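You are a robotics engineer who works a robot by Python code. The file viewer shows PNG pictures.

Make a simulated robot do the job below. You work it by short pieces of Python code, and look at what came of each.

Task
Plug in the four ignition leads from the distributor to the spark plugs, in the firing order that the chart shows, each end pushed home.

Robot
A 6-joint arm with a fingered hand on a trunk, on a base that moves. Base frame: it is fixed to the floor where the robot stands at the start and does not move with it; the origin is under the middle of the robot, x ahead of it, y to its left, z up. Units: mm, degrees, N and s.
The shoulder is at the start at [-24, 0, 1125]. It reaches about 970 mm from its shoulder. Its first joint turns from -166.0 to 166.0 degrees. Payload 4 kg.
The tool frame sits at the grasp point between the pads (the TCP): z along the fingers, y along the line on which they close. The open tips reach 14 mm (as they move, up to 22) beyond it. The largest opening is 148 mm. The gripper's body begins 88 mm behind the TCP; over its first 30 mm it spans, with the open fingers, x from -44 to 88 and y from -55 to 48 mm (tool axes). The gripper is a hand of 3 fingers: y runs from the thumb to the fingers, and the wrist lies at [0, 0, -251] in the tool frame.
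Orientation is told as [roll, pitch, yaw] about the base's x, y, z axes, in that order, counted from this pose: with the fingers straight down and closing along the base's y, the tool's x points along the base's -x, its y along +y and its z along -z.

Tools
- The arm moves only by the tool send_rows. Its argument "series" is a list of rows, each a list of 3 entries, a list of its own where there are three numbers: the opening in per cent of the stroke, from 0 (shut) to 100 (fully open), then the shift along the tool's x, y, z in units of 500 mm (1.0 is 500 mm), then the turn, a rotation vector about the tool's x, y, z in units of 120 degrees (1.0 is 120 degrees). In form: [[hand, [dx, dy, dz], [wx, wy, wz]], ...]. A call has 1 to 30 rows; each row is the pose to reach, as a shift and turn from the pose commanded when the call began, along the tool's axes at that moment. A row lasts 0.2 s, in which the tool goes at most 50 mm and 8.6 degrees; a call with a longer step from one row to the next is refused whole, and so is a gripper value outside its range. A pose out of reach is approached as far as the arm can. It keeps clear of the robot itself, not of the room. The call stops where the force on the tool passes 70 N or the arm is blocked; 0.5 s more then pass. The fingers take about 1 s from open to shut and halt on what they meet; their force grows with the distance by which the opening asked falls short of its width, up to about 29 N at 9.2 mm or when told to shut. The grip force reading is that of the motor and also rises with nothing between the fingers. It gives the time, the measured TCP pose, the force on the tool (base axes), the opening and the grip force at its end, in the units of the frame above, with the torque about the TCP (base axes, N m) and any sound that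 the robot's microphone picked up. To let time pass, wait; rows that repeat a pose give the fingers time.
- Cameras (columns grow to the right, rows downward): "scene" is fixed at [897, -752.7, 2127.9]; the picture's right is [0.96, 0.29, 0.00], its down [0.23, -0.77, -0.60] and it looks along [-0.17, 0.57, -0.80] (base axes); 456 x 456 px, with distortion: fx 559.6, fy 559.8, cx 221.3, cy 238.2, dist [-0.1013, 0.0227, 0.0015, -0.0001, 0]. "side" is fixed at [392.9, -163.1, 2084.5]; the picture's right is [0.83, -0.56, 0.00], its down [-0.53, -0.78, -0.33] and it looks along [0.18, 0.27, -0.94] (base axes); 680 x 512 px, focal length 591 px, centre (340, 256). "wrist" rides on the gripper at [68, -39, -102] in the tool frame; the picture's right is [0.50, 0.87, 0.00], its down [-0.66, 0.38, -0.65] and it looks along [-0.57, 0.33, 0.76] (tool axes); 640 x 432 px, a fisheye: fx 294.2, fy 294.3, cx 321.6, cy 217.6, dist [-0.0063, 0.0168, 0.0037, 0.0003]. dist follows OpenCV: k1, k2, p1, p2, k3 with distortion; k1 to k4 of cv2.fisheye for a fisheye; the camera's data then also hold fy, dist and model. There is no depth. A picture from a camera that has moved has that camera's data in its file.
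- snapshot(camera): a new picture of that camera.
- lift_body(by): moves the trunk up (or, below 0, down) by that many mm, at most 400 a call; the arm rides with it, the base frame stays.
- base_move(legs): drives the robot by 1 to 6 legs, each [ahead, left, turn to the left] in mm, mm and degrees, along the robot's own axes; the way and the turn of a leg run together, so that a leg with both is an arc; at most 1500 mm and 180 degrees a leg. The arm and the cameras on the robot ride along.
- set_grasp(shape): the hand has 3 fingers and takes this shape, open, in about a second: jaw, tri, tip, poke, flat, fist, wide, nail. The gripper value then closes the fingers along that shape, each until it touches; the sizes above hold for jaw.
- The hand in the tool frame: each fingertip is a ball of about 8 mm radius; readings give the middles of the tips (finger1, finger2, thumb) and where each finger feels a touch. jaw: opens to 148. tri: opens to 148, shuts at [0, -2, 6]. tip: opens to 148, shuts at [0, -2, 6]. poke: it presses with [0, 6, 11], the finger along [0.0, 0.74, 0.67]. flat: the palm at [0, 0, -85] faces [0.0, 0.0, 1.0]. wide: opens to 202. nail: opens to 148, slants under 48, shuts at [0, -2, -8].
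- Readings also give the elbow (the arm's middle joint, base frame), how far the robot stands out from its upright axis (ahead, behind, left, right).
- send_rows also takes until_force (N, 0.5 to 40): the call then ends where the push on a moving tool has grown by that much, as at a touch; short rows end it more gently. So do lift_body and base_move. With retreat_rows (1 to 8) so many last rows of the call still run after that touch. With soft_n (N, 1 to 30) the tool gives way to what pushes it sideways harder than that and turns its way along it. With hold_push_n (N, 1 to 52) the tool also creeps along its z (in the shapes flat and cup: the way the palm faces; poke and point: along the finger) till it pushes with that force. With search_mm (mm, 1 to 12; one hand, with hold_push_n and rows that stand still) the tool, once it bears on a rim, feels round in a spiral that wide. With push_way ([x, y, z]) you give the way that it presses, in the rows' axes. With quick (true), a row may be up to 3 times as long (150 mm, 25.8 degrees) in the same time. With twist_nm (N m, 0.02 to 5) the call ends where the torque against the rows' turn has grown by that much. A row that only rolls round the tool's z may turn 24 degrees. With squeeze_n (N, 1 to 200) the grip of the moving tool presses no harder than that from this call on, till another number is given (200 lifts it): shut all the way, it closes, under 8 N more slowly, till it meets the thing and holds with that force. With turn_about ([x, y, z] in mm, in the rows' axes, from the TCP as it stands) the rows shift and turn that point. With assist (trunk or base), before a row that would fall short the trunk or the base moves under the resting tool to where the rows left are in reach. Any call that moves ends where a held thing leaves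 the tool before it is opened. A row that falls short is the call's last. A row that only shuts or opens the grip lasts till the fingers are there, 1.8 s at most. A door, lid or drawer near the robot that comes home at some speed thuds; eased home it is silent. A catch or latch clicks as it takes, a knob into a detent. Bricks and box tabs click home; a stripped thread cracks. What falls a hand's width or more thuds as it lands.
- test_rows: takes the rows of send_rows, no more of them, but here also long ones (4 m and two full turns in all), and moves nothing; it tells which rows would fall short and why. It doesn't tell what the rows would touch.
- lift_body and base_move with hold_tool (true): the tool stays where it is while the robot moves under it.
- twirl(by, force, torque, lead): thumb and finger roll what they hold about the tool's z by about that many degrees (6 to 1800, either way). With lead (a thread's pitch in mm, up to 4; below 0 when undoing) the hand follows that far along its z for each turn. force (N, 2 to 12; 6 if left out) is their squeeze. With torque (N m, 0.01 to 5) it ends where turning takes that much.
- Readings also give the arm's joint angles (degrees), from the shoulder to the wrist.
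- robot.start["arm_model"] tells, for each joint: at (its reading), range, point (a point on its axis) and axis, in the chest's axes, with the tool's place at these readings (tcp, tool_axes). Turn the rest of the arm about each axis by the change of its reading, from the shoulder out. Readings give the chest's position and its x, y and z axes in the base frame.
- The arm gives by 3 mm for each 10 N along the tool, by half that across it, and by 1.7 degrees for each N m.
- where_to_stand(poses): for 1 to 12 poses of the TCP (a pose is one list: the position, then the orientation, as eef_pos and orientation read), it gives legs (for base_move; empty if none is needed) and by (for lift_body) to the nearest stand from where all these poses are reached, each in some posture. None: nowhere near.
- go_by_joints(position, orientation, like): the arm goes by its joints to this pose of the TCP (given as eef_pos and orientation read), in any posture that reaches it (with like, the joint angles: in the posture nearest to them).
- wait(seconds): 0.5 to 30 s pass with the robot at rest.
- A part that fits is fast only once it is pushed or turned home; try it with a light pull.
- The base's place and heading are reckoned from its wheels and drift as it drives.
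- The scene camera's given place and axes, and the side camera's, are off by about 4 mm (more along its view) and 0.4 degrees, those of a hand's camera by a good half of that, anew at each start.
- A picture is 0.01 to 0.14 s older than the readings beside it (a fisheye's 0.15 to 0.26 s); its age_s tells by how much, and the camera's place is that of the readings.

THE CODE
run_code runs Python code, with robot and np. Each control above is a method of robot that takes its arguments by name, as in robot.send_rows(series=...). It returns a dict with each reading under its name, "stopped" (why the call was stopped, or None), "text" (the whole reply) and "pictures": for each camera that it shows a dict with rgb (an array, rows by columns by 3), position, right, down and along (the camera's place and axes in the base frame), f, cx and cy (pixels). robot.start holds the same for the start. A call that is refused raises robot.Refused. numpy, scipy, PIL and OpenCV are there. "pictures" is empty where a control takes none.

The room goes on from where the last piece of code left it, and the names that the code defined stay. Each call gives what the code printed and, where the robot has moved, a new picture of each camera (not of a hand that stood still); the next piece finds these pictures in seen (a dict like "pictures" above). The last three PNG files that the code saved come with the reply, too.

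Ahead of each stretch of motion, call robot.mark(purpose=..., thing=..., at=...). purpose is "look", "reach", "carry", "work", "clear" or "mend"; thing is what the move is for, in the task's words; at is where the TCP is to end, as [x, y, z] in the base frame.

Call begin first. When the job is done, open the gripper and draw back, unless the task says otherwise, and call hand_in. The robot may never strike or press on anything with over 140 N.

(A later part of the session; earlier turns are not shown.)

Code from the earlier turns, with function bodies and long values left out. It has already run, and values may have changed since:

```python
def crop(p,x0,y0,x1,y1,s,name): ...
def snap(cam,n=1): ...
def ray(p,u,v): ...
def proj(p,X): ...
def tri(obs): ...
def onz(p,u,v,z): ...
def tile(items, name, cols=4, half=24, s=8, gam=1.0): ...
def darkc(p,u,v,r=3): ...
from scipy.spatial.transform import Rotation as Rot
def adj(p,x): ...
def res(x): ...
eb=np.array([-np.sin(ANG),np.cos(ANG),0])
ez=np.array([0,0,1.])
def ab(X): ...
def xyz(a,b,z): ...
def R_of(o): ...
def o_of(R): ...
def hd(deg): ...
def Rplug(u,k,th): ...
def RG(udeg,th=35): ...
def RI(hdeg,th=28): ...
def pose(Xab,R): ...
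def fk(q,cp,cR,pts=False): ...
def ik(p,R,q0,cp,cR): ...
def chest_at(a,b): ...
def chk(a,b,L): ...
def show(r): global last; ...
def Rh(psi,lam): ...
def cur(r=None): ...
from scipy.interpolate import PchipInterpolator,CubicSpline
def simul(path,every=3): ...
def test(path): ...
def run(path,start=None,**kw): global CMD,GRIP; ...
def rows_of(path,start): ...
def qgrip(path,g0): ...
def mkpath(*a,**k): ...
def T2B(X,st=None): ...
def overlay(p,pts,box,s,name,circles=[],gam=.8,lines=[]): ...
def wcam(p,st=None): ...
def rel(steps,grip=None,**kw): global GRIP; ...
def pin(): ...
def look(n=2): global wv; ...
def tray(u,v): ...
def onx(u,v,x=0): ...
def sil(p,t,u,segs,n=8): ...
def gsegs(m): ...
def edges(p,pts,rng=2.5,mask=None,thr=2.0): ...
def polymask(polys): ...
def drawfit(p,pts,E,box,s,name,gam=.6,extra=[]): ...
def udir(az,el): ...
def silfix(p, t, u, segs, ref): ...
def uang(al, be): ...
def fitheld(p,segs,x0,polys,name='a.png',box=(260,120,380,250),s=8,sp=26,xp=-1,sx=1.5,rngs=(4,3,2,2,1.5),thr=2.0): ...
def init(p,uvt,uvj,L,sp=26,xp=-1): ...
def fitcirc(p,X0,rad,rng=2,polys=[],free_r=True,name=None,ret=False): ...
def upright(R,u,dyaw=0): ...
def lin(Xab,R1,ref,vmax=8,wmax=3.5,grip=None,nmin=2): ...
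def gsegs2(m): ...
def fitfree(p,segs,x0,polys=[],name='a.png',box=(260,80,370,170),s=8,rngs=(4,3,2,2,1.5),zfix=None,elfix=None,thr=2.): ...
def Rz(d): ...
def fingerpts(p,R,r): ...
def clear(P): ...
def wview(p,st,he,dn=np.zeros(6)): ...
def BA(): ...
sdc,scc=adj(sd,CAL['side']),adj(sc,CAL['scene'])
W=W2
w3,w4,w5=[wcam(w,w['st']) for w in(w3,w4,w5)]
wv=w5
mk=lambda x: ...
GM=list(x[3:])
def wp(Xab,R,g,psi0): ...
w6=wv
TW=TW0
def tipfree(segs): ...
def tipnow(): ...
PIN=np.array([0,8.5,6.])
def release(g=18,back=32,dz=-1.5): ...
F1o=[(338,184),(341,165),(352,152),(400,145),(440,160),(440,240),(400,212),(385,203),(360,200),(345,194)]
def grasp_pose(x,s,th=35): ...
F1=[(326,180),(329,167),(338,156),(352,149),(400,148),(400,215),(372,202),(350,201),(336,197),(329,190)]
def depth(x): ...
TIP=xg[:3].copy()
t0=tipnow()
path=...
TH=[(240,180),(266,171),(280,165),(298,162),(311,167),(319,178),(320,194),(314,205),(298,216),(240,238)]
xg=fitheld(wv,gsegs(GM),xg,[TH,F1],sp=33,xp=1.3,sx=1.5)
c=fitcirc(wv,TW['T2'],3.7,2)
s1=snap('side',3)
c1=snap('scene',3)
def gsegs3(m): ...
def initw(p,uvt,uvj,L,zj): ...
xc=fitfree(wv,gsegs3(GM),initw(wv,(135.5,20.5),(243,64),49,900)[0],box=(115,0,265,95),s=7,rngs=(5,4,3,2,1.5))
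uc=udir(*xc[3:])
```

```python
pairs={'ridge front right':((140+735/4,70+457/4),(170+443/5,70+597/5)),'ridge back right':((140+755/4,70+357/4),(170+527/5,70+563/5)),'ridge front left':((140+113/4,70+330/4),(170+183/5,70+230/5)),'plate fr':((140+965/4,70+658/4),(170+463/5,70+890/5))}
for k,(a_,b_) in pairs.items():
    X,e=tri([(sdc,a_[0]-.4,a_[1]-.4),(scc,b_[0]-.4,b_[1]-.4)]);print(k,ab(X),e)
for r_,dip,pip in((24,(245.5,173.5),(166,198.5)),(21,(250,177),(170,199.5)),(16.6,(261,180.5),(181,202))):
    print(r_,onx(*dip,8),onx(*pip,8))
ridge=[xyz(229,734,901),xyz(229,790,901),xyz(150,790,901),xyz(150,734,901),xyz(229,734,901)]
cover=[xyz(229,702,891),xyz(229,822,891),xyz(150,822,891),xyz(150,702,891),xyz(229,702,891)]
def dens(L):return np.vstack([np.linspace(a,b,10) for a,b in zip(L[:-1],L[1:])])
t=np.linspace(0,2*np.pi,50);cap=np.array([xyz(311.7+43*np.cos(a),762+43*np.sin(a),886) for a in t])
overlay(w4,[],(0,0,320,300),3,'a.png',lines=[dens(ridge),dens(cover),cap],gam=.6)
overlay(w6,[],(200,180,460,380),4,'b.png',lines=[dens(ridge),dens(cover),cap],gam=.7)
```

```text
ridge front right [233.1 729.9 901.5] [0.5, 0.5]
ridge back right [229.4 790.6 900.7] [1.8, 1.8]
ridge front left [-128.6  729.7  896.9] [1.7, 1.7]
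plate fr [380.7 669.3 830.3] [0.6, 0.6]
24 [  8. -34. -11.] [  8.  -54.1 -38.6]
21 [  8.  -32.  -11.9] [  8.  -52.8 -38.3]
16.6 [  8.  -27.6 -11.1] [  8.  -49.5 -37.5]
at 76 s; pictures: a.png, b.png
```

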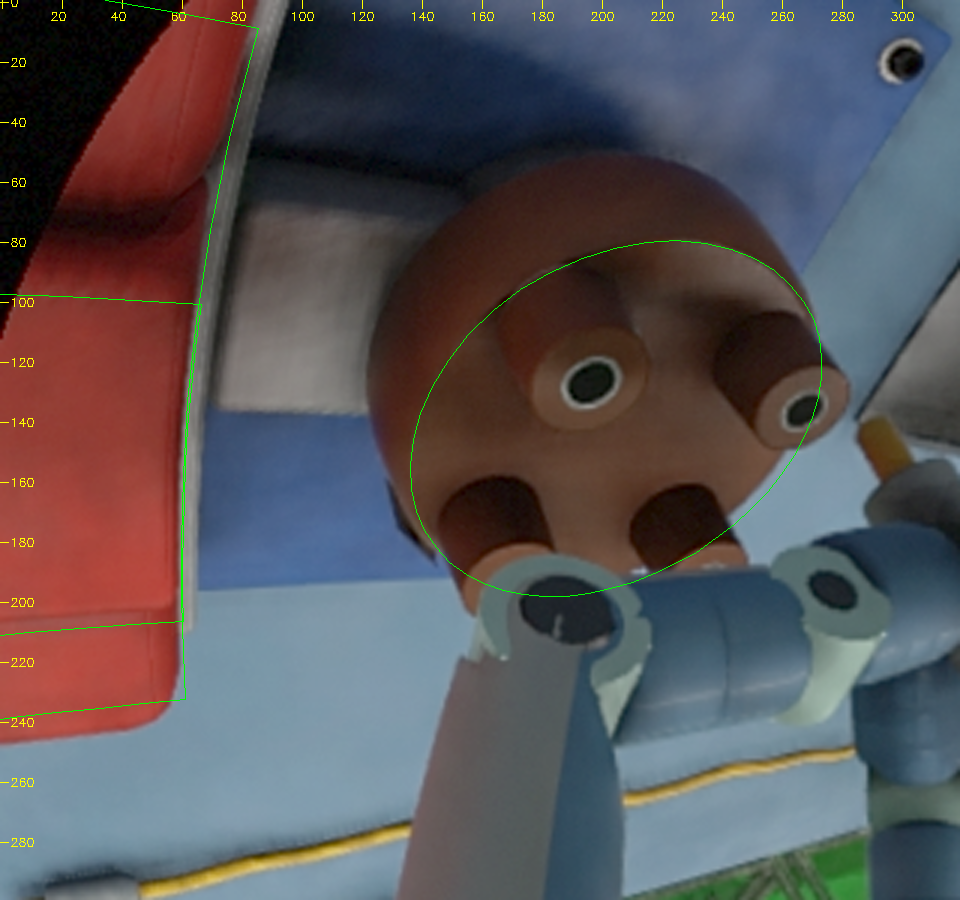

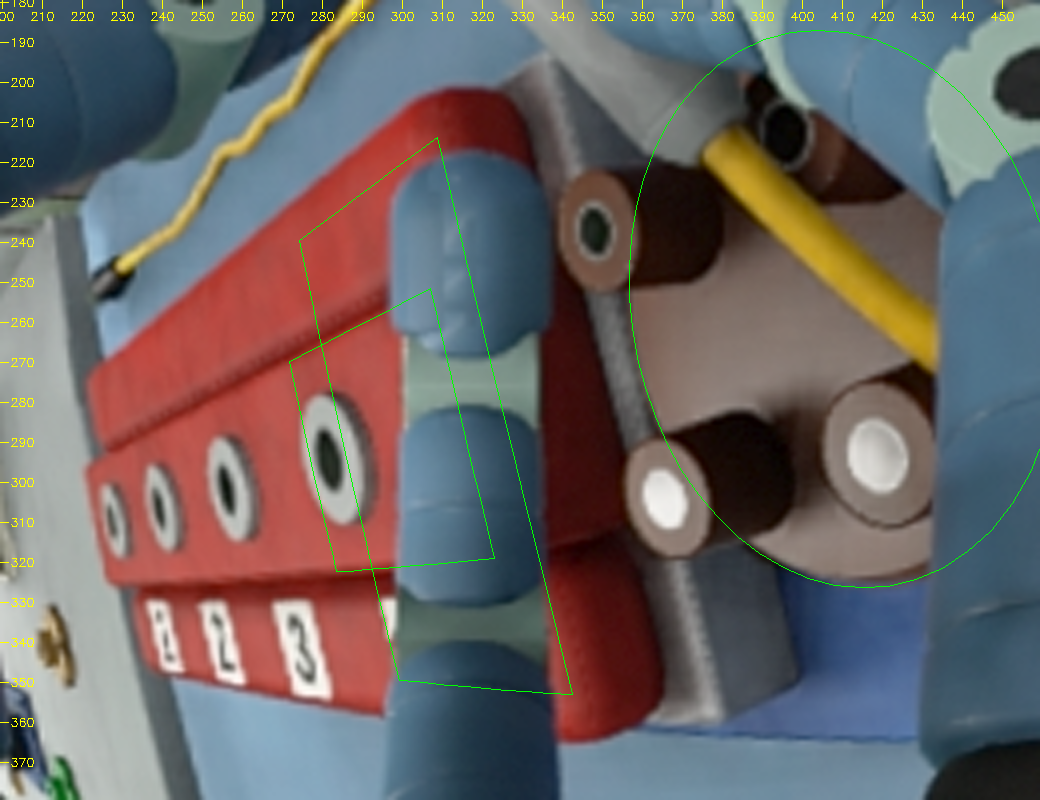

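```python
def fchain(r):
    out=[]
    for ang_,rr in zip((30,150,-90),r):
        e=np.array([np.cos(np.radians(ang_)),np.sin(np.radians(ang_)),0])
        ch=[e*(rr+2)+[0,0,4.5],e*(rr+10.5)+[0,0,-11.3],e*(rr*.62+39.5)+[0,0,-38],e*35+[0,0,-88]]
        for a_,b_,ra,rb in zip(ch[:-1],ch[1:],(8.8,8.8,10),(8.8,10,11)):
            for f in np.linspace(0,1,6):out.append(np.r_[a_+(b_-a_)*f,ra+(rb-ra)*f])
    return np.array(out)
def dcyl(P,c,r,zt):
    dr=np.hypot(P[:,0]-c[0],P[:,1]-c[1])-r;dz=P[:,2]-zt
    return np.where((dr<0)&(dz<0),np.maximum(dr,dz),np.hypot(np.clip(dr,0,None),np.clip(dz,0,None)))
def dbox(P,lo,hi):
    d=np.maximum(np.array(lo)-P,P-np.array(hi));return np.linalg.norm(np.clip(d,0,None),axis=1)+np.minimum(d.max(1),0)
PLUGGED={'T4':938.5}
def scene_d(P):
    D={k:dcyl(P,t,10,902.6) for k,t in TW.items()}
    for k,zt in PLUGGED.items():D['boot'+k]=dcyl(P,ab(W[k]),8.5 if k[0]=='T' else 11,zt)
    D['cap']=dcyl(P,(311.7,762),43,886.5);D['ridge']=dbox(P,(-131,732,800),(229.5,792,901.5));D['cover']=dbox(P,(-131,693,800),(232,831,886))
    D['plate']=dbox(P,(-168,668,700),(381,857,828));D['table']=P[:,2]-819
    return D
def hclear(p,R,rs=((21,21,21),(16.5,16.5,16.5))):
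    Q=np.vstack([fchain(r) for r in rs]);P=ab(p+Q[:,:3]@R.T)
    D={k:(d-Q[:,3]).min() for k,d in scene_d(P).items()};k=min(D,key=D.get);return round(float(D[k]),1),k
res_=[]
kc=np.cross(np.cross(uc,ez),uc);kc/=np.linalg.norm(kc)
for sg in(1,-1):
 for th in(40,45,50,55,60,65):
  for roll in(-30,-15,0,15,30):
   k2=Rot.from_rotvec(uc*np.radians(roll)).as_matrix()@kc
   for s in(20,23,26,29):
    Rv=Rplug(sg*uc,k2,th);pt=xyz(*xc[:3])-s*uc-2.5*k2
    res_.append((*hclear(pt-Rv@PIN,Rv),sg,th,roll,s,round(s-sg*25.6*np.sin(np.radians(th)))))
res_.sort(reverse=True)
for r_ in res_[:14]:print(r_)
print([r_ for r_ in res_ if r_[2]==1][:6])
```

```text
(1.0, 'T3', -1, 50, 15, 20, 40)
(0.8, 'cover', -1, 45, 15, 23, 41)
(0.5, 'ridge', -1, 55, 0, 23, 44)
(0.4, 'T3', -1, 60, 0, 20, 42)
(0.3, 'T3', -1, 50, 15, 23, 43)
(0.2, 'cover', -1, 45, 15, 20, 38)
(0.2, 'cap', -1, 55, 0, 26, 47)
(-0.1, 'T3', -1, 60, 0, 23, 45)
(-0.2, 'T3', -1, 60, 0, 26, 48)
(-0.6, 'cap', -1, 50, 15, 26, 46)
(-0.6, 'cap', -1, 45, 15, 26, 44)
(-0.6, 'T3', -1, 55, 15, 20, 41)
(-0.8, 'T3', -1, 65, 0, 20, 43)
(-1.0, 'cap', -1, 65, 0, 29, 52)
[(-2.3, 'ridge', 1, 65, 0, 20, -3), (-2.3, 'T3', 1, 60, 15, 20, -2), (-2.6, 'ridge', 1, 65, 15, 20, -3), (-2.7, 'cap', 1, 60, 30, 20, -2), (-2.9, 'T3', 1, 65, 15, 23, 0), (-3.4, 'ridge', 1, 65, 30, 20, -3)]
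at 76 s; pictures: none, as the robot has not moved
```

```python
def mirrored(xc,th=54,roll=5,s=22.5,dep=2.5,side=0):
    uc=udir(*xc[3:]);kc=np.cross(np.cross(uc,ez),uc);kc/=np.linalg.norm(kc)
    k2=Rot.from_rotvec(uc*np.radians(roll)).as_matrix()@kc
    Rv=Rplug(-uc,k2,th);pt=xyz(*xc[:3])-s*uc-dep*k2+side*eb
    return pt,Rv,k2
pt,Rv,k2=mirrored(xc,side=-1);print(hclear(pt-Rv@PIN,Rv))
Rm=Rv@Rz(120);PM=Rz(-120)@PIN;print(PM,ab(Rm@[0,-1,0]))
GRIP=17.5
path=lin(ab(pt+27*k2),Rm,PM,vmax=14,wmax=6.5)
# rise a little on the way
n=len(path);path=[(g,p+ez*8*np.sin(np.pi*(i+1)/n),R) for i,(g,p,R) in enumerate(path)]
simul(path);print([hclear(p,R)[0] for g,p,R in path])
robot.mark(purpose='mend',thing='grey end of the second ignition lead',at=list(map(float,pt-Rm@PM)))
r=run(path,squeeze_n=200)
if r['stopped']:
    path=lin(ab(pt+27*k2),Rm,PM,vmax=14,wmax=6.5);n=len(path);path=[(g,p+ez*8*np.sin(np.pi*(i+1)/n),R) for i,(g,p,R) in enumerate(path)]
    r=run(path)
look(2)
drawfit(wv,sil(wv,xyz(*xc[:3]),uc,gsegs3(GM)),[],(220,50,440,270),5,'a.png',extra=[xyz(*t) for t in TW.values()])
```

```text
(1.5, 'T3')
[ 7.4 -4.2  6. ] [-0.5 -0.9 -0.2]
0 [315. 741. 950.] [  5.  34.   0.  95. -48.  49. 107.] 0.0
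3 [293. 755. 948.] [  3.  38.   0.  87. -43.  56.  81.] 0.0
6 [275. 766. 938.] [  1.  42.   0.  81. -41.  62.  63.] 0.0
8 [266. 771. 930.] [ -0.  45.   0.  78. -40.  65.  56.] 0.0
rows 9 max joint step 9.3
[11.3, 11.8, 16.3, 22.0, 21.3, 20.9, 17.8, 15.8, 15.0]
stop None | ab [267.6 772.2 928.2] o [15.3, -33.6, -83.6] F [ 0.4 -0.2 -0.4] T [0.0, -0.02, 0.04] w 25.7 gf 0.1 
 tips [[18.2, 10.1, 5.7], [-17.1, 9.3, 5.8], [0.7, -21.3, 6.0]] q [-0.1, 45.1, 0.0, 77.1, -40.1, 64.9, 55.3]
  ["joints allow a turn about the tool's z of: [110.0, -220.0]"]
stop None | ab [267.9 772.1 928.4] o [15.2, -33.7, -83.6] F [-0.7  1.1  0.1] T [-0.05, 0.01, -0.01] w 25.7 gf 0.0 
 tips [[18.2, 10.1, 5.7], [-17.1, 9.3, 5.8], [0.7, -21.3, 6.0]] q [-0.1, 45.1, 0.0, 77.0, -40.1, 65.0, 55.3]
  ['mean force: [0.22, -0.13, 0.06]']
at 78 s; pictures: scene, wrist, side, a.png
```

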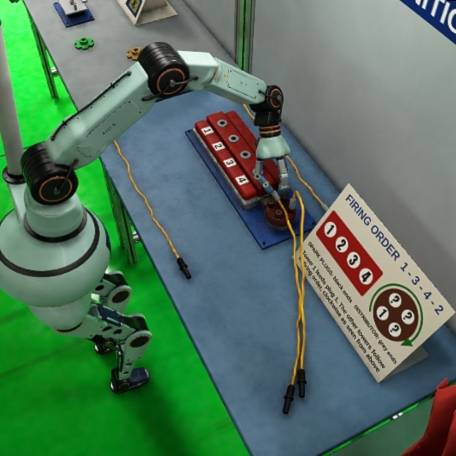

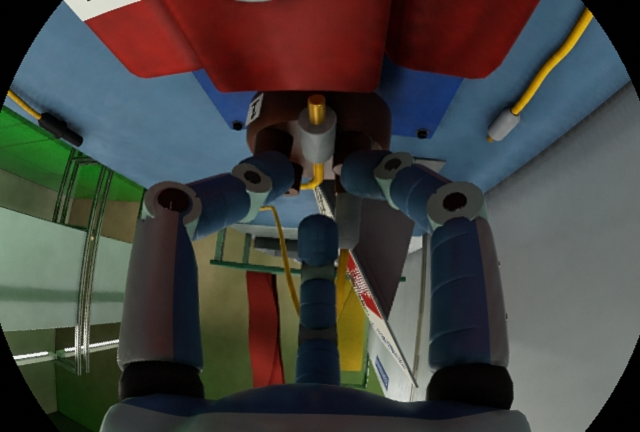

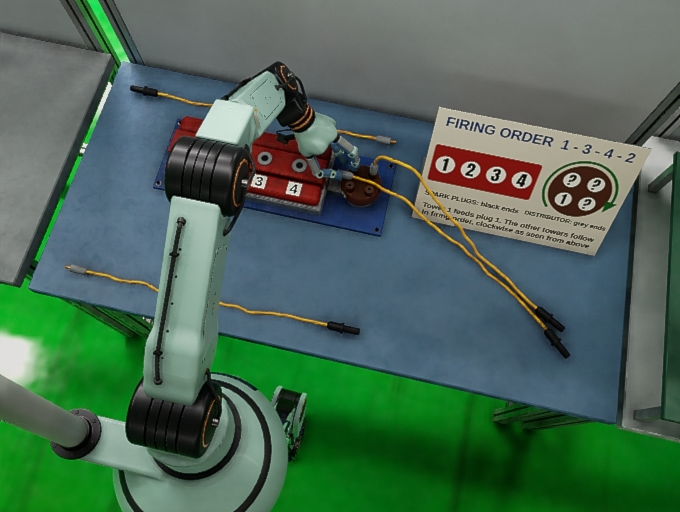

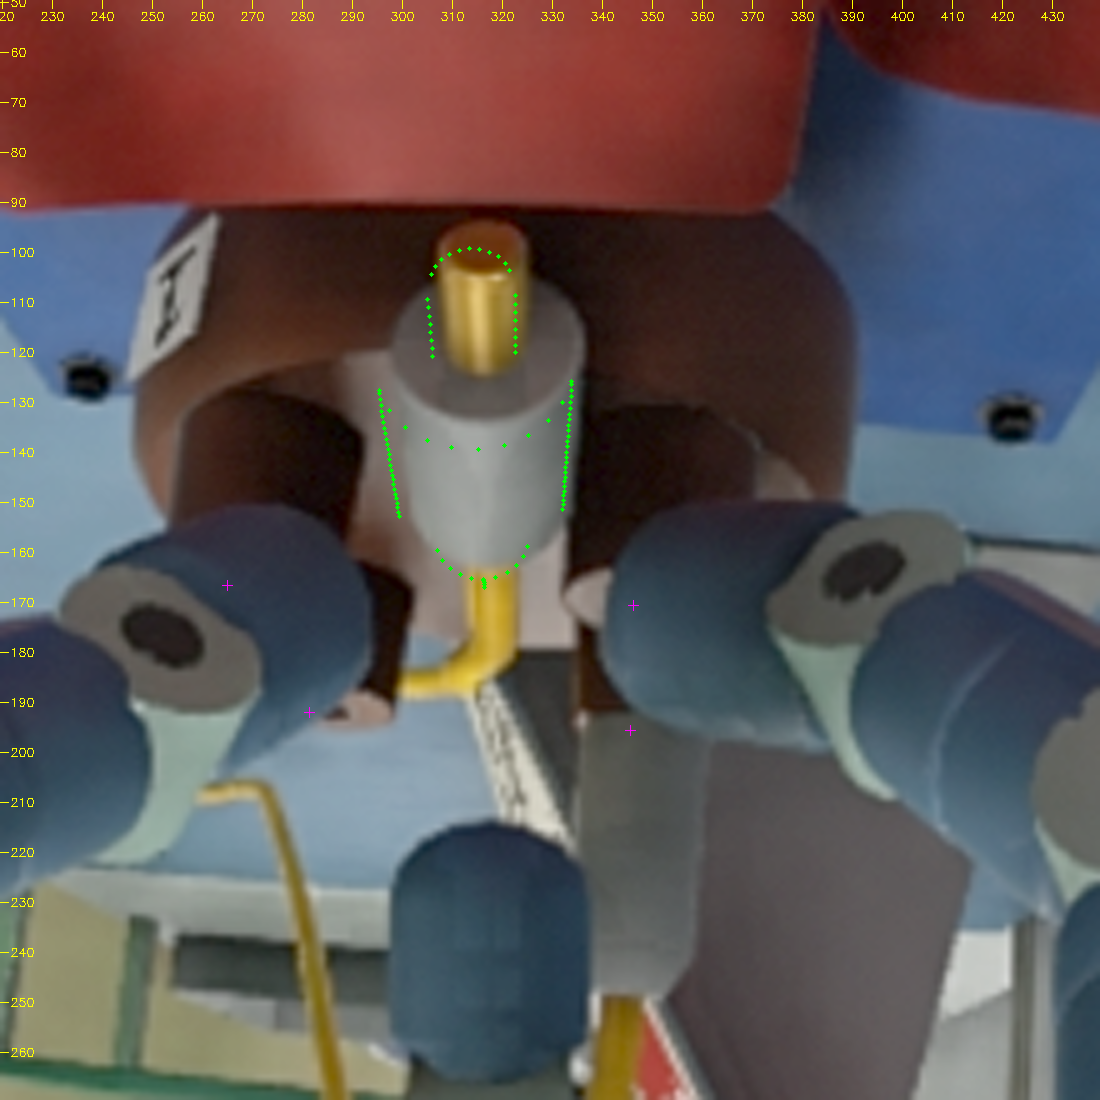

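```python
def gsegs4(m):
    rp,Lp,rb,Lc,L,rt=m
    return [('side',1.5,rp,Lp-1,rp),('rim',0.3,rp-.2,'far'),('rim',Lp,rb,'near'),('rim',Lp,rb,'far'),('side',Lp,rb,Lc,rb),('rim',Lc,rb,'near')]
xc2=fitfree(wv,gsegs4(GM),xc+[0,1,-2.5,0,0],box=(270,80,370,180),s=8,rngs=(4,3,2,1.5),elfix=xc[4])
off=xc2[:3]-xc[:3];print(off)
pt,Rv,k2=mirrored(xc2,side=-.7);Rm=Rv@Rz(120);print(hclear(pt-Rv@PIN-xyz(*off),Rv))
r=run(lin(ab(pt),Rm,PM,vmax=6),until_force=6)
print(ab(T2B(PM)),ab(pt))
```

```text
tip [242.4 770.9 890.9] az,el [176.9  -2.7] res 0.25 99
[ 1.9  0.5 -4.3]
(1.9, 'ridge')
stop None | ab [266.6 768.2 900.3] o [16.9, -35.9, -84.2] F [-0.4  0.7  1.4] T [-0.03, -0.02, 0.0] w 26.1 gf 0.1 
 tips [[18.2, 10.1, 5.7], [-18.2, 10.8, 5.3], [0.7, -21.3, 6.0]] q [-1.0, 48.4, 0.0, 77.4, -43.7, 64.0, 59.5]
  ['touch: [[15.3, 11.4, 15.0], [-12.0, 8.1, 9.2], -]', "joints allow a turn about the tool's z of: [110.0, -230.0]"]
[[263.7 767.5 890.3]] [265.  768.7 889.4]
at 80 s; pictures: scene, wrist, side, a.png
```

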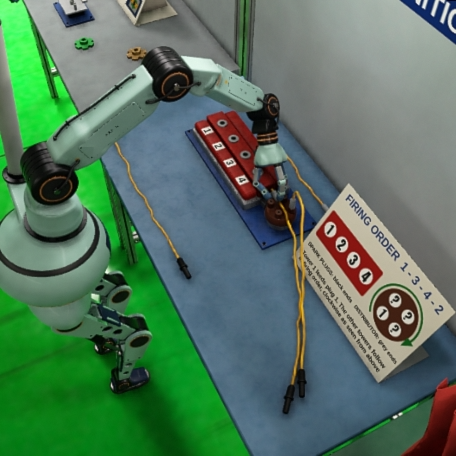

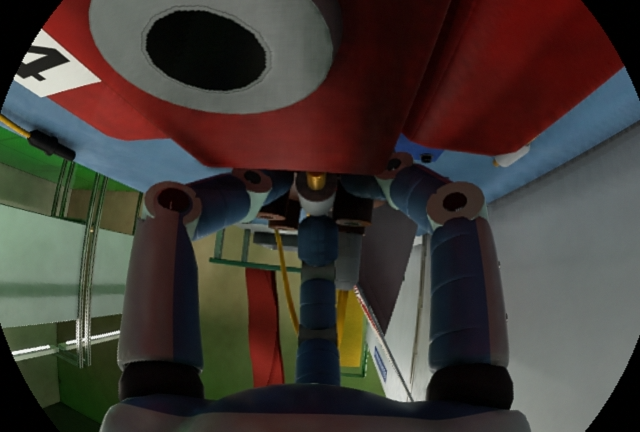

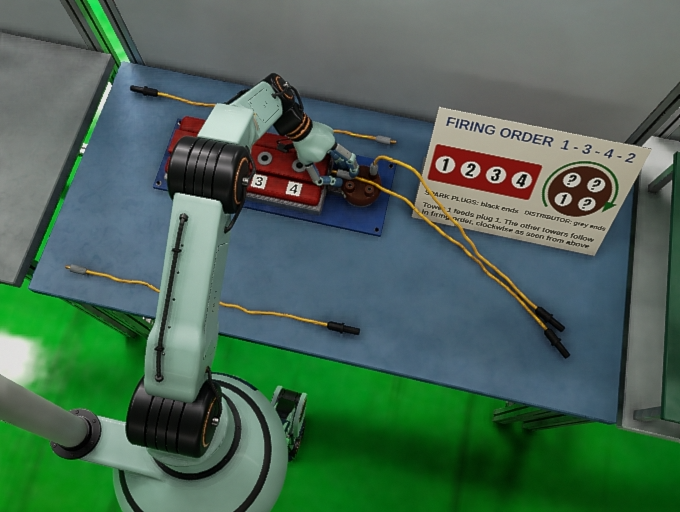

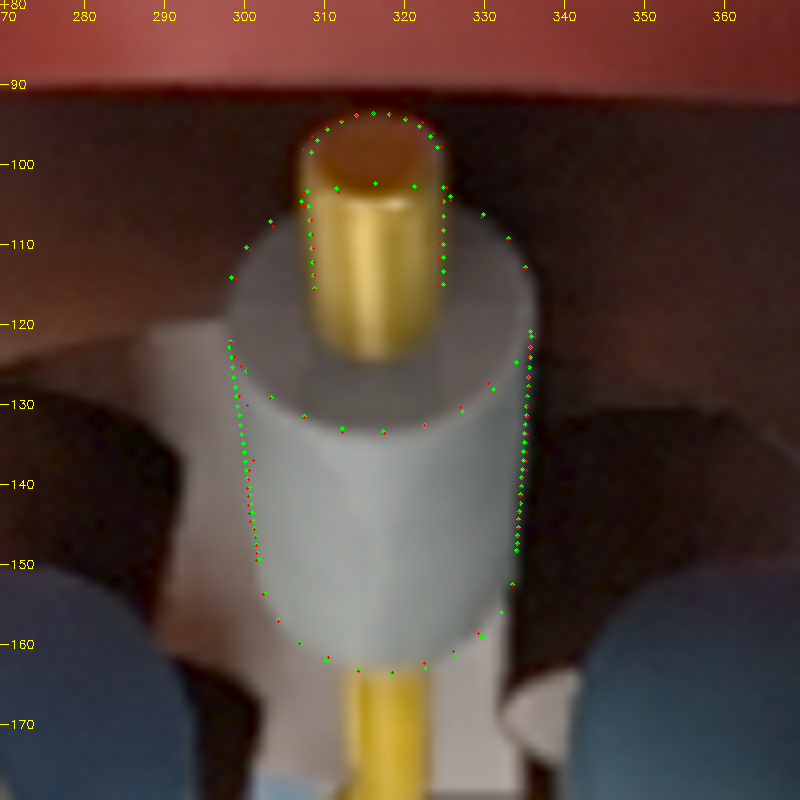

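```python
rel([(0,0,.8),(0,0,.8),(0,0,.8)],grip=[13,9.5,9.5])
look(1)
```

```text
stop None | ab [266.8 769.  900.9] o [17.0, -36.0, -84.3] F [ 0.4 -0.5  2.5] T [-0.05, -0.01, 0.01] w 22.7 gf 18.6 
 tips [[12.6, 8.3, 4.3], [-11.1, 6.4, 2.9], [-0.3, -15.4, 3.7]] q [-1.0, 48.2, 0.0, 77.5, -43.7, 64.1, 59.5]
  ['mean force: [-0.55, -0.06, 1.93]', 'touch: [[10.2, 3.2, 4.2], [-8.1, 6.3, 8.0], [1.7, -10.0, 3.9]]', "joints allow a turn about the tool's z of: [110.0, -230.0]"]
stop None | ab [267. 769. 901.] o [17.0, -36.0, -84.3] F [ 0.3 -0.7  2.9] T [-0.05, -0.02, 0.01] w 22.8 gf 22.2 
 tips [[12.6, 8.3, 4.3], [-11.1, 6.0, 3.2], [-0.3, -15.4, 3.7]] q [-1.0, 48.2, 0.0, 77.5, -43.8, 64.1, 59.5]
  ['mean force: [-0.31, -0.49, 2.69]', 'touch: [[9.9, 2.4, 4.1], [-7.0, 5.7, 8.0], [2.1, -9.9, 4.1]]']
at 82 s; pictures: scene, wrist, side
```

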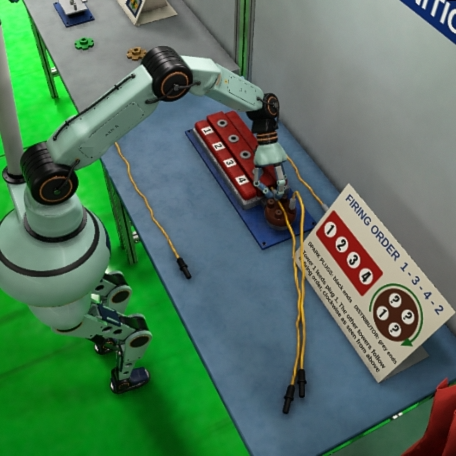

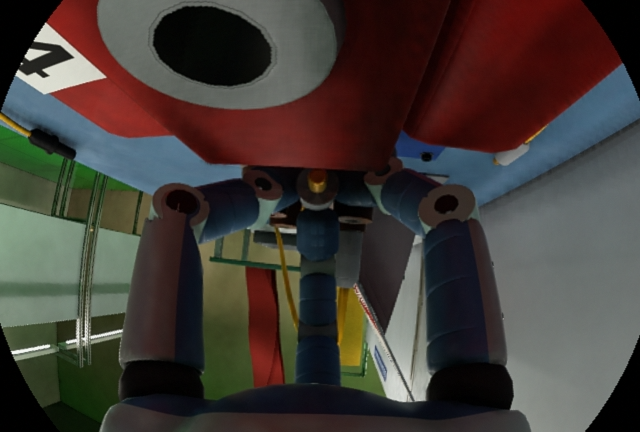

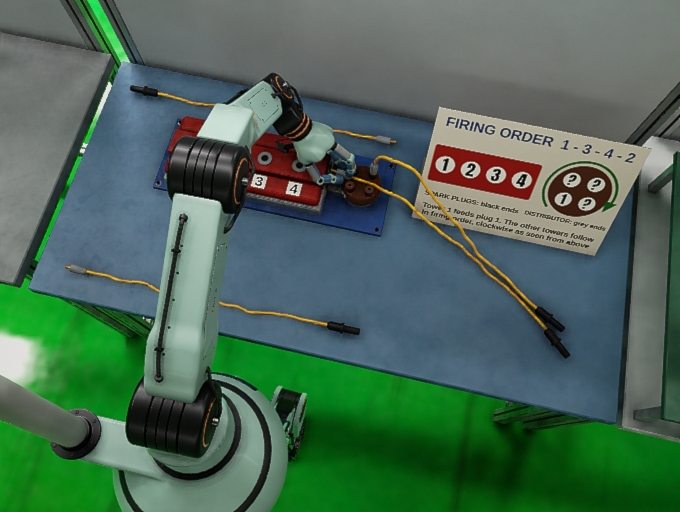

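```python
def via(wps,ref,vmax=30,wmax=6.5,grip=None,ease=True):
    """wps: list of (Xab,R[,grip]); rotation by slerp between neighbours"""
    p0,Rc=cur();Xs=[ab(p0+Rc@ref)]+[np.array(w[0],float) for w in wps];Rs=[Rc]+[w[1] for w in wps]
    gs=[GRIP]+[(w[2] if len(w)>2 else (GRIP if grip is None else grip)) for w in wps]
    rv=[Rot.from_matrix(b@a.T).as_rotvec() for a,b in zip(Rs[:-1],Rs[1:])]
    d=np.array([max(np.linalg.norm(b-a)/vmax,np.degrees(np.linalg.norm(v))/wmax)+.2 for a,b,v in zip(Xs[:-1],Xs[1:],rv)]);T=np.r_[0,np.cumsum(d)]
    f=PchipInterpolator(T,np.c_[np.array(Xs),gs])
    def P(s):
        i=min(np.searchsorted(T,s,side='right')-1,len(rv)-1);R=Rot.from_rotvec(rv[i]*(s-T[i])/d[i]).as_matrix()@Rs[i];k=f(s)
        return float(np.clip(k[3],0,100)),xyz(*k[:3])-R@ref,R
    ss=np.linspace(0,T[-1],200);Q=[P(s) for s in ss];c=[0]
    for i in range(1,len(Q)):c.append(c[-1]+1e-6+max(np.linalg.norm(Q[i][1]-Q[i-1][1])/vmax,np.degrees(Rot.from_matrix(Q[i][2]@Q[i-1][2].T).magnitude())/wmax))
    c=np.array(c);n=int(np.ceil(c[-1]))+(2 if ease else 0);v=np.ones(n)
    if ease:v[0]=.4;v[-1]=.35;v[-2]=min(v[-2],.7)
    return qgrip([P(np.interp(t,c,ss)) for t in np.cumsum(v)/v.sum()*c[-1]],GRIP)
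Rset=Rplug(-hd(171),ez,55)@Rz(120);P0=ab(T2B(PM))[0];Rc=cur()[1]
path=via([(P0+[0,-2,30],Rc),(P0+[-5,-25,55],Rc),((238,630,915),Rset),((228,598,838),Rset)],PM)
simul(path,4);print([hclear(p,R,((16,16,16),))[0] for g,p,R in path])
robot.mark(purpose='mend',thing='grey end of the second ignition lead',at=list(map(float,path[-1][1]-[0,0,10])))
r=run(path)
if not r['stopped']:
    rel([(0,0,-z) for z in np.arange(2,14.1,1.5)],until_force=3);print(ab(T2B(PM)))
```

```text
0 [267. 769. 911.] [ -1.  47.   0.  78. -43.  65.  59.] 0.0
4 [254. 696. 950.] [ -2.  34.   0.  97. -44.  60.  67.] 0.0
8 [237. 611. 899.] [ -4.  30.   0. 116. -50.  48.  85.] 0.0
11 [231. 597. 848.] [ -5.  36.   0. 117. -55.  43.  94.] 0.0
rows 12 max joint step 6.8
[7.0, 20.4, 41.5, 39.5, 39.2, 41.4, 41.9, 44.3, 34.5, 31.9, 20.2, 11.1]
stop None | ab [231.9 596.8 845.8] o [19.3, -29.6, -90.6] F [-0.2 -0.2 -0.2] T [0.0, 0.01, 0.0] w 22.3 gf 26.2 
 tips [[12.9, 7.2, 3.0], [-9.0, 5.9, 2.3], [0.5, -14.0, 3.2]] q [-4.3, 36.3, 0.0, 117.8, -55.9, 42.8, 93.8]
  ['touch: [[10.5, 3.5, 2.8], [-6.4, 5.0, 8.1], [1.8, -10.1, 2.6]]', "joints allow a turn about the tool's z of: [80.0, -260.0]"]
stop stopped in row 8: the force on the tool changed by as much as was asked; the commanded pose now lies on the row's line, as far along as the tool got | ab [232.5 595.2 838.2] o [19.3, -29.6, -90.6] F [-0.7  0.3  0.7] T [-0.04, -0.01, 0.03] w 22.5 gf 26.2 
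 tips [[12.9, 7.2, 3.0], [-9.0, 5.9, 2.3], [0.0, -14.7, 4.4]] q [-4.3, 37.6, 0.0, 117.6, -56.9, 42.2, 95.0]
  ['touch: [[11.3, 3.1, 2.5], [-6.6, 4.6, 7.2], [2.2, -11.2, 2.4]]', "joints allow a turn about the tool's z of: [70.0, -260.0]", "stopped in row 8: the force on the tool changed by as much as was asked; the commanded pose now lies on the row's line, as far along as the tool got"]
[[229.  595.8 828.4]]
at 87 s; pictures: scene, wrist, side
```

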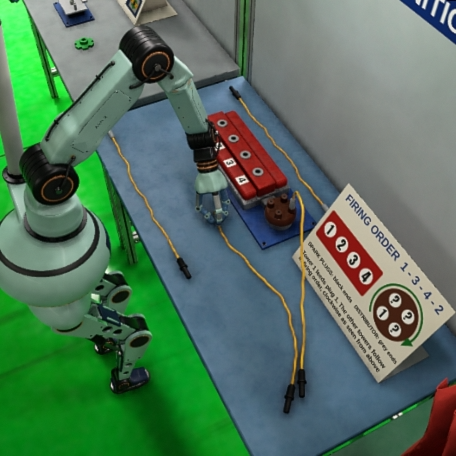

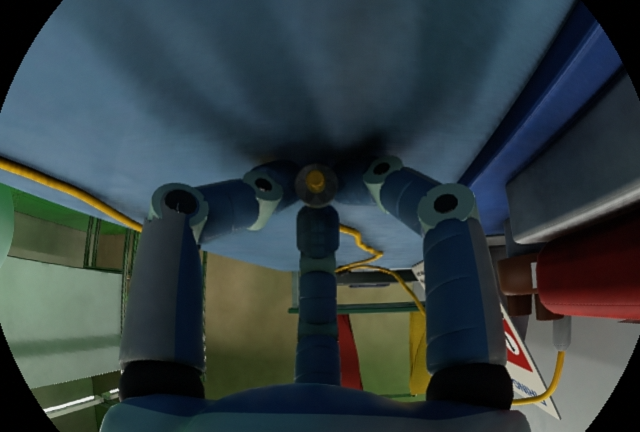

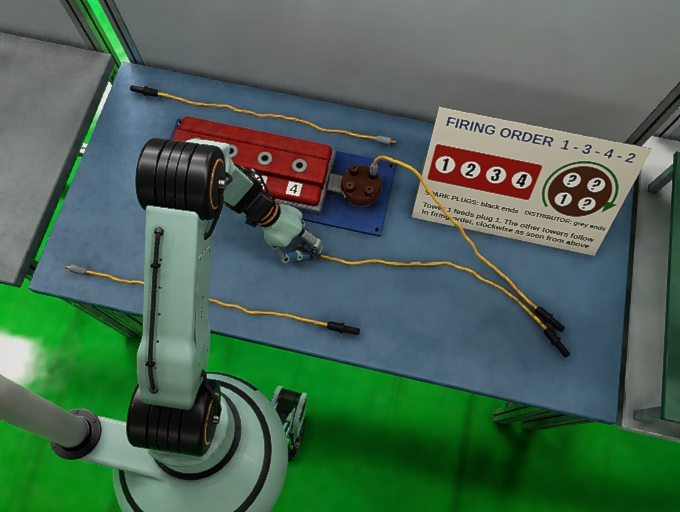

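```python
robot.mark(purpose='mend',thing='grey end of the second ignition lead',at=list(map(float,xyz(240,594,862))))
rel([(0,0,.5),(0,0,3),(0,0,14)],grip=18)
Rg=Rplug(hd(171),ez,33)
Rmid=Rh(-160,5)
path=via([((232,596,866),Rmid),((240,594,852),Rg)],PIN,wmax=7.5)
simul(path,4);print([hclear(p,R,((21,21,21),))[0] for g,p,R in path])
run(path);look(2)
xc=fitfree(wv,gsegs(GM),[206,599,827.3,171,0],[F1o],box=(280,120,420,250),s=7,zfix=827.3,elfix=0,rngs=(7,6,5,4,3,2,1.5))
```

```text
stop None | ab [232.4 596.7 851.2] o [19.2, -29.4, -90.5] F [-0.3 -0.4 -0.7] T [0.02, 0.02, -0.02] w 27.4 gf 0.1 
 tips [[15.1, 8.5, 3.1], [-10.8, 6.3, 2.5], [-0.1, -16.6, 3.9]] q [-4.2, 35.6, 0.0, 118.0, -55.4, 43.0, 92.9]
  ['touch: [[10.8, 3.0, 3.3], -, [4.3, -10.8, 2.9]]', "joints allow a turn about the tool's z of: [80.0, -260.0]"]
0 [231. 596. 853.] [ -3.  35.   0. 118. -53.  42.  92.] 0.0
4 [225. 594. 868.] [  8.  28.   0. 119. -18.  31.  67.] 0.0
8 [226. 593. 874.] [ 21.  29.   0. 117.  25.  36.  32.] 0.0
12 [232. 594. 871.] [ 33.  39.   0. 110.  45.  57.  19.] 0.0
16 [240. 594. 862.] [ 40.  50.   0. 104.  54.  73.  16.] 0.0
rows 17 max joint step 11.7
[15.2, 20.3, 25.2, 29.8, 33.8, 36.7, 38.7, 39.1, 38.1, 36.8, 35.3, 33.6, 31.5, 29.0, 26.1, 23.7, 22.5]
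stop None | ab [240.1 593.3 863.4] o [-56.7, -0.1, -145.9] F [ 0.2 -0.2  0.8] T [-0.01, 0.01, 0.02] w 24.6 gf 0.0 
 tips [[17.3, 10.0, 5.2], [-16.8, 9.9, 5.6], [-0.8, -20.1, 6.4]] q [40.2, 49.4, 0.0, 103.4, 53.5, 72.7, 16.7]
  ["joints allow a turn about the tool's z of: [150.0, -190.0]"]
stop None | ab [240.2 593.3 863.3] o [-56.7, -0.1, -145.9] F [ 0.   0.  -0.5] T [-0.06, -0.01, 0.02] w 26.6 gf 0.0 
 tips [[18.1, 9.4, 4.9], [-17.9, 10.3, 5.7], [-0.5, -19.9, 5.9]] q [40.2, 49.4, 0.0, 103.5, 53.5, 72.7, 16.7]
  ['mean force: [0.26, -0.14, -0.32]']
tip [210.1 602.6 827.3] az,el [173.7  -0. ] res 0.47 32
at 94 s; pictures: scene, wrist, side, a.png
```

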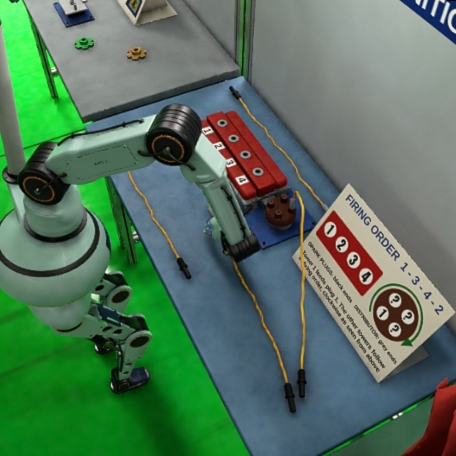

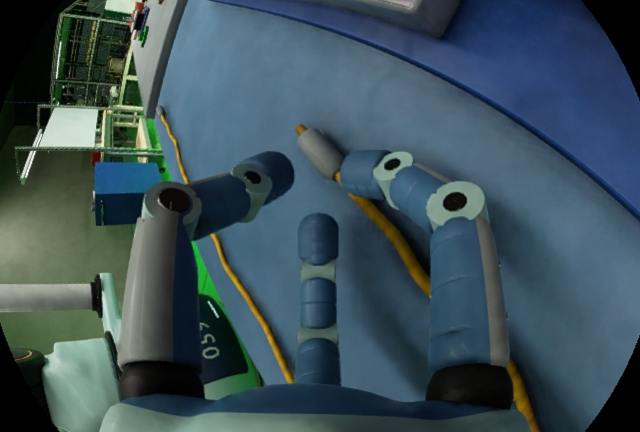

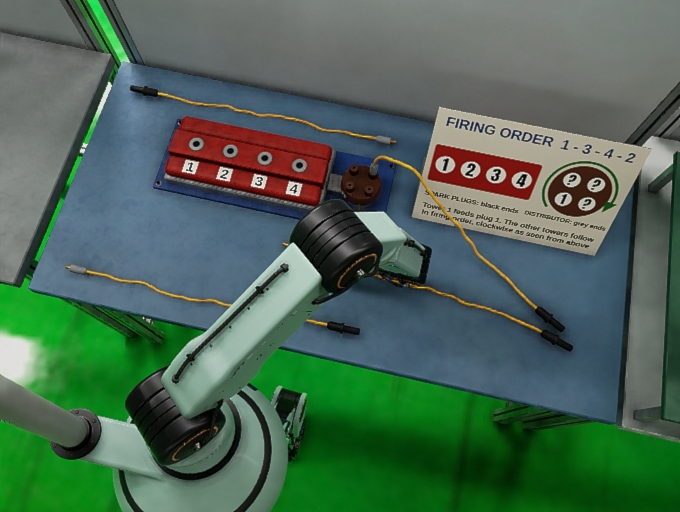

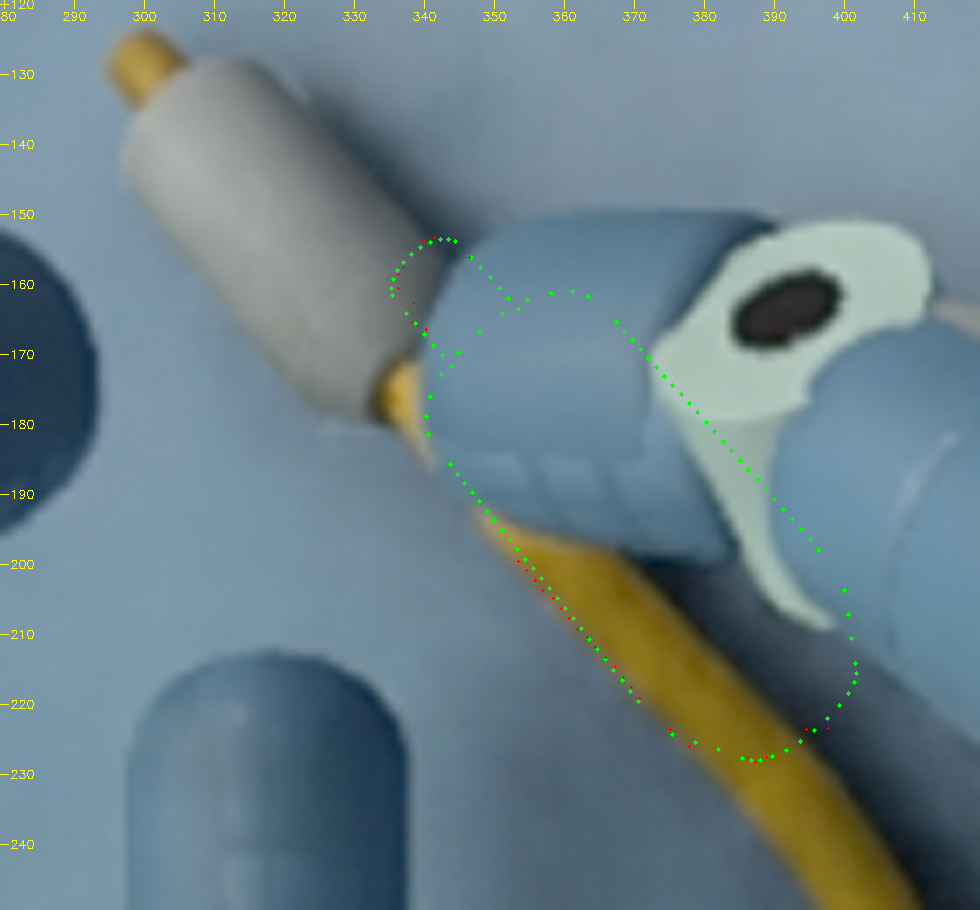

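```python
def inittab(p,uvt,uvj,z):
    t=onz(p,*uvt,z);j=onz(p,*uvj,z);e=ab(t-j);print('len',np.linalg.norm(e).round(1))
    return np.r_[ab(t),np.degrees(np.arctan2(e[1],e[0])),0]
xc=fitfree(wv,gsegs(GM),inittab(wv,(299,127.5),(336,174),827.3),[F1o],box=(270,100,380,210),s=7,zfix=827.3,elfix=0,rngs=(4,3,2,1.5))
pt,Rg=grasp_pose(xc,36.,33)
tg=ab(pt);tg[2]=831.5
robot.mark(purpose='mend',thing='grey end of the second ignition lead',at=list(map(float,pt-Rg@PIN)))
run(via([(tg+[4,0,13],Rg),(tg,Rg)],PIN,vmax=16))
e=ab(pt)-pin();print('err',e)
```

```text
len 47.6
tip [163.7 598.8 825.3] az,el [173.8  -0. ] res 0.28 80
stop None | ab [199.2 594.5 841.3] o [-57.3, 0.1, -143.5] F [-0.8 -0.6  0. ] T [0.0, 0.0, 0.01] w 26.8 gf 0.0 
 tips [[18.1, 9.4, 4.9], [-17.9, 10.3, 5.7], [-0.5, -19.9, 5.9]] q [35.8, 51.2, 0.0, 105.4, 56.4, 69.9, 13.8]
  ["joints allow a turn about the tool's z of: [150.0, -180.0]"]
err [ 0.7  0.4 -5.5]
at 95 s; pictures: scene, wrist, side, a.png
```

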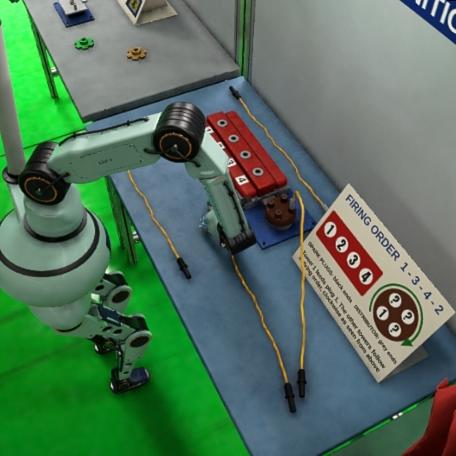

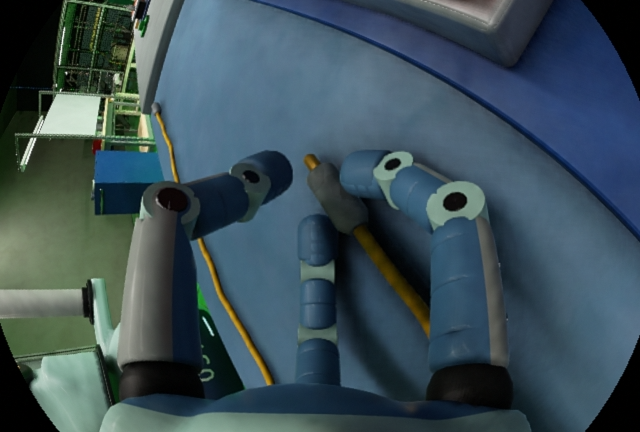

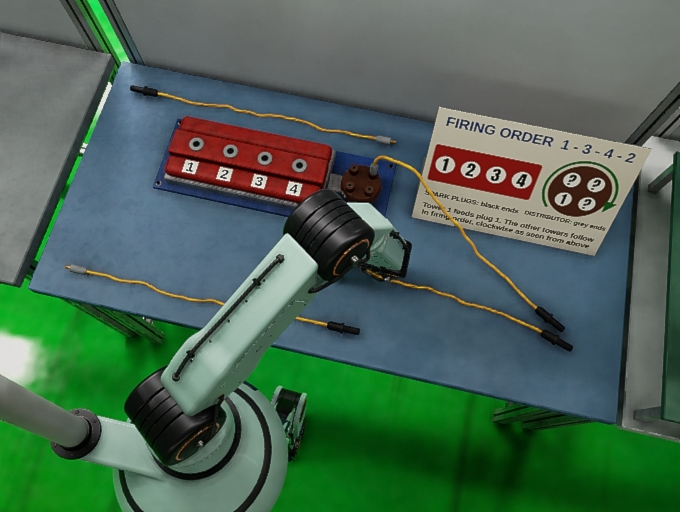

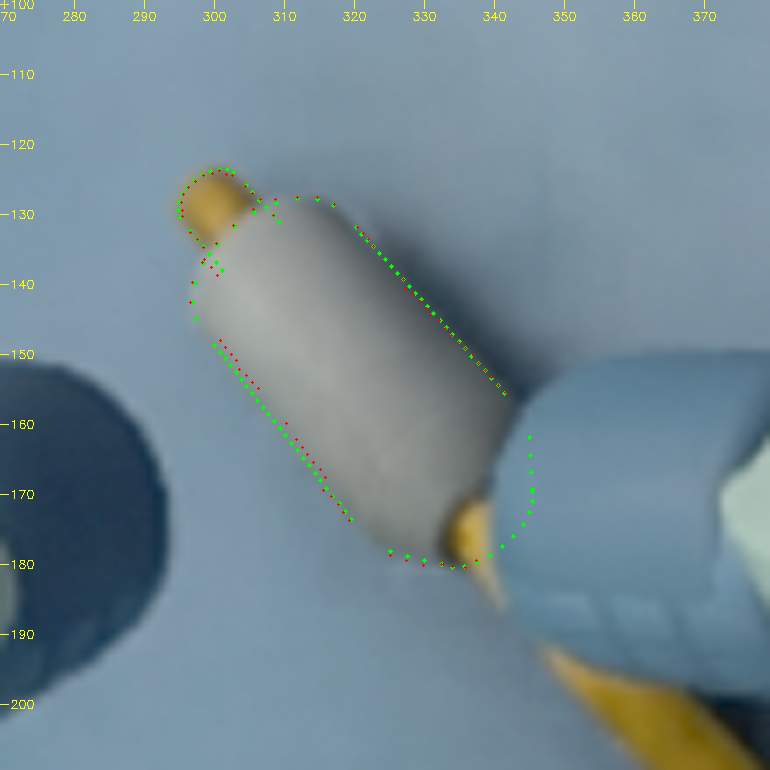

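```python
ex=np.array([e[0],e[1],0]);zz=pin()[2]
rel([ex+[0,0,z-zz] for z in(829.3,827.8,826.4,825.2,825.0,825.0,825.0)],grip=[18,13,13,13,13,13,13])
print(pin())
rel([(0,0,-.5)]*3,grip=9.5,squeeze_n=15)
look(1)
TH=[(240,176),(262,170),(280,160),(296,158),(307,166),(316,178),(317,194),(309,207),(295,215),(240,238)]
xg=fitheld(wv,gsegs(GM),[1,-11,35,33,0],[TH,F1],sp=36,xp=0,sx=3);depth(xg)
```

```text
stop None | ab [201.  596.2 838.1] o [-57.4, 0.1, -143.5] F [-1.   0.7  7.7] T [0.03, 0.04, -0.04] w 17.3 gf 0.0 
 tips [[15.0, 7.6, 5.5], [-15.5, 8.2, 5.8], [-0.4, -18.1, 5.7]] q [35.8, 51.7, 0.0, 104.9, 56.4, 70.0, 13.7]
  ['mean force: [-0.05, 0.36, 6.12]', 'touch: [[16.6, 14.3, 10.1], [-17.2, 14.4, 11.0], -]', "joints allow a turn about the tool's z of: [150.0, -180.0]"]
[200.6 596.3 827.7]
stop None | ab [199.2 595.7 837.2] o [-57.4, 0.1, -143.5] F [-0.2  0.3  2.5] T [0.02, 0.0, 0.03] w 15.2 gf 0.2 
 tips [[14.2, 6.1, 6.5], [-14.5, 4.3, 6.2], [0.4, -15.8, 5.6]] q [35.7, 51.9, 0.0, 105.0, 56.5, 69.7, 13.5]
  ['mean force: [-0.07, -0.25, 1.69]', 'touch: [[12.0, 9.5, 8.4], [-11.8, 7.5, 8.5], -]', "joints allow a turn about the tool's z of: [150.0, -180.0]"]
stop None | ab [200.6 595.9 837.2] o [-57.4, 0.1, -143.5] F [ 0.8 -0.2  4.7] T [0.0, 0.01, 0.01] w 14.2 gf 0.0 
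 tips [[14.2, 6.1, 6.5], [-13.6, 5.8, 5.7], [0.4, -15.8, 5.6]] q [35.7, 51.8, 0.0, 105.1, 56.5, 69.8, 13.5]
  ['mean force: [-0.18, -0.45, 4.16]', 'touch: [[13.1, 10.1, 9.0], [-12.5, 9.0, 7.9], -]']
tool tip [ -0.1 -12.   35.5] al,be [33.5 -0.7] sd [0.2 0.1 0.4 0.6 0.5] pinch [0.4 7.9 5.5] res 0.2 55
table tip [164.5 600.  828.1] tilt a,b deg [-57.    5.9]
f1 s 34.4 above axis 1.0 side 13.8
f2 s 34.5 above axis 1.7 side -14.0
th s 22.8 above axis 19.7 side 0.2
at 99 s; pictures: scene, wrist, side, a.png
```

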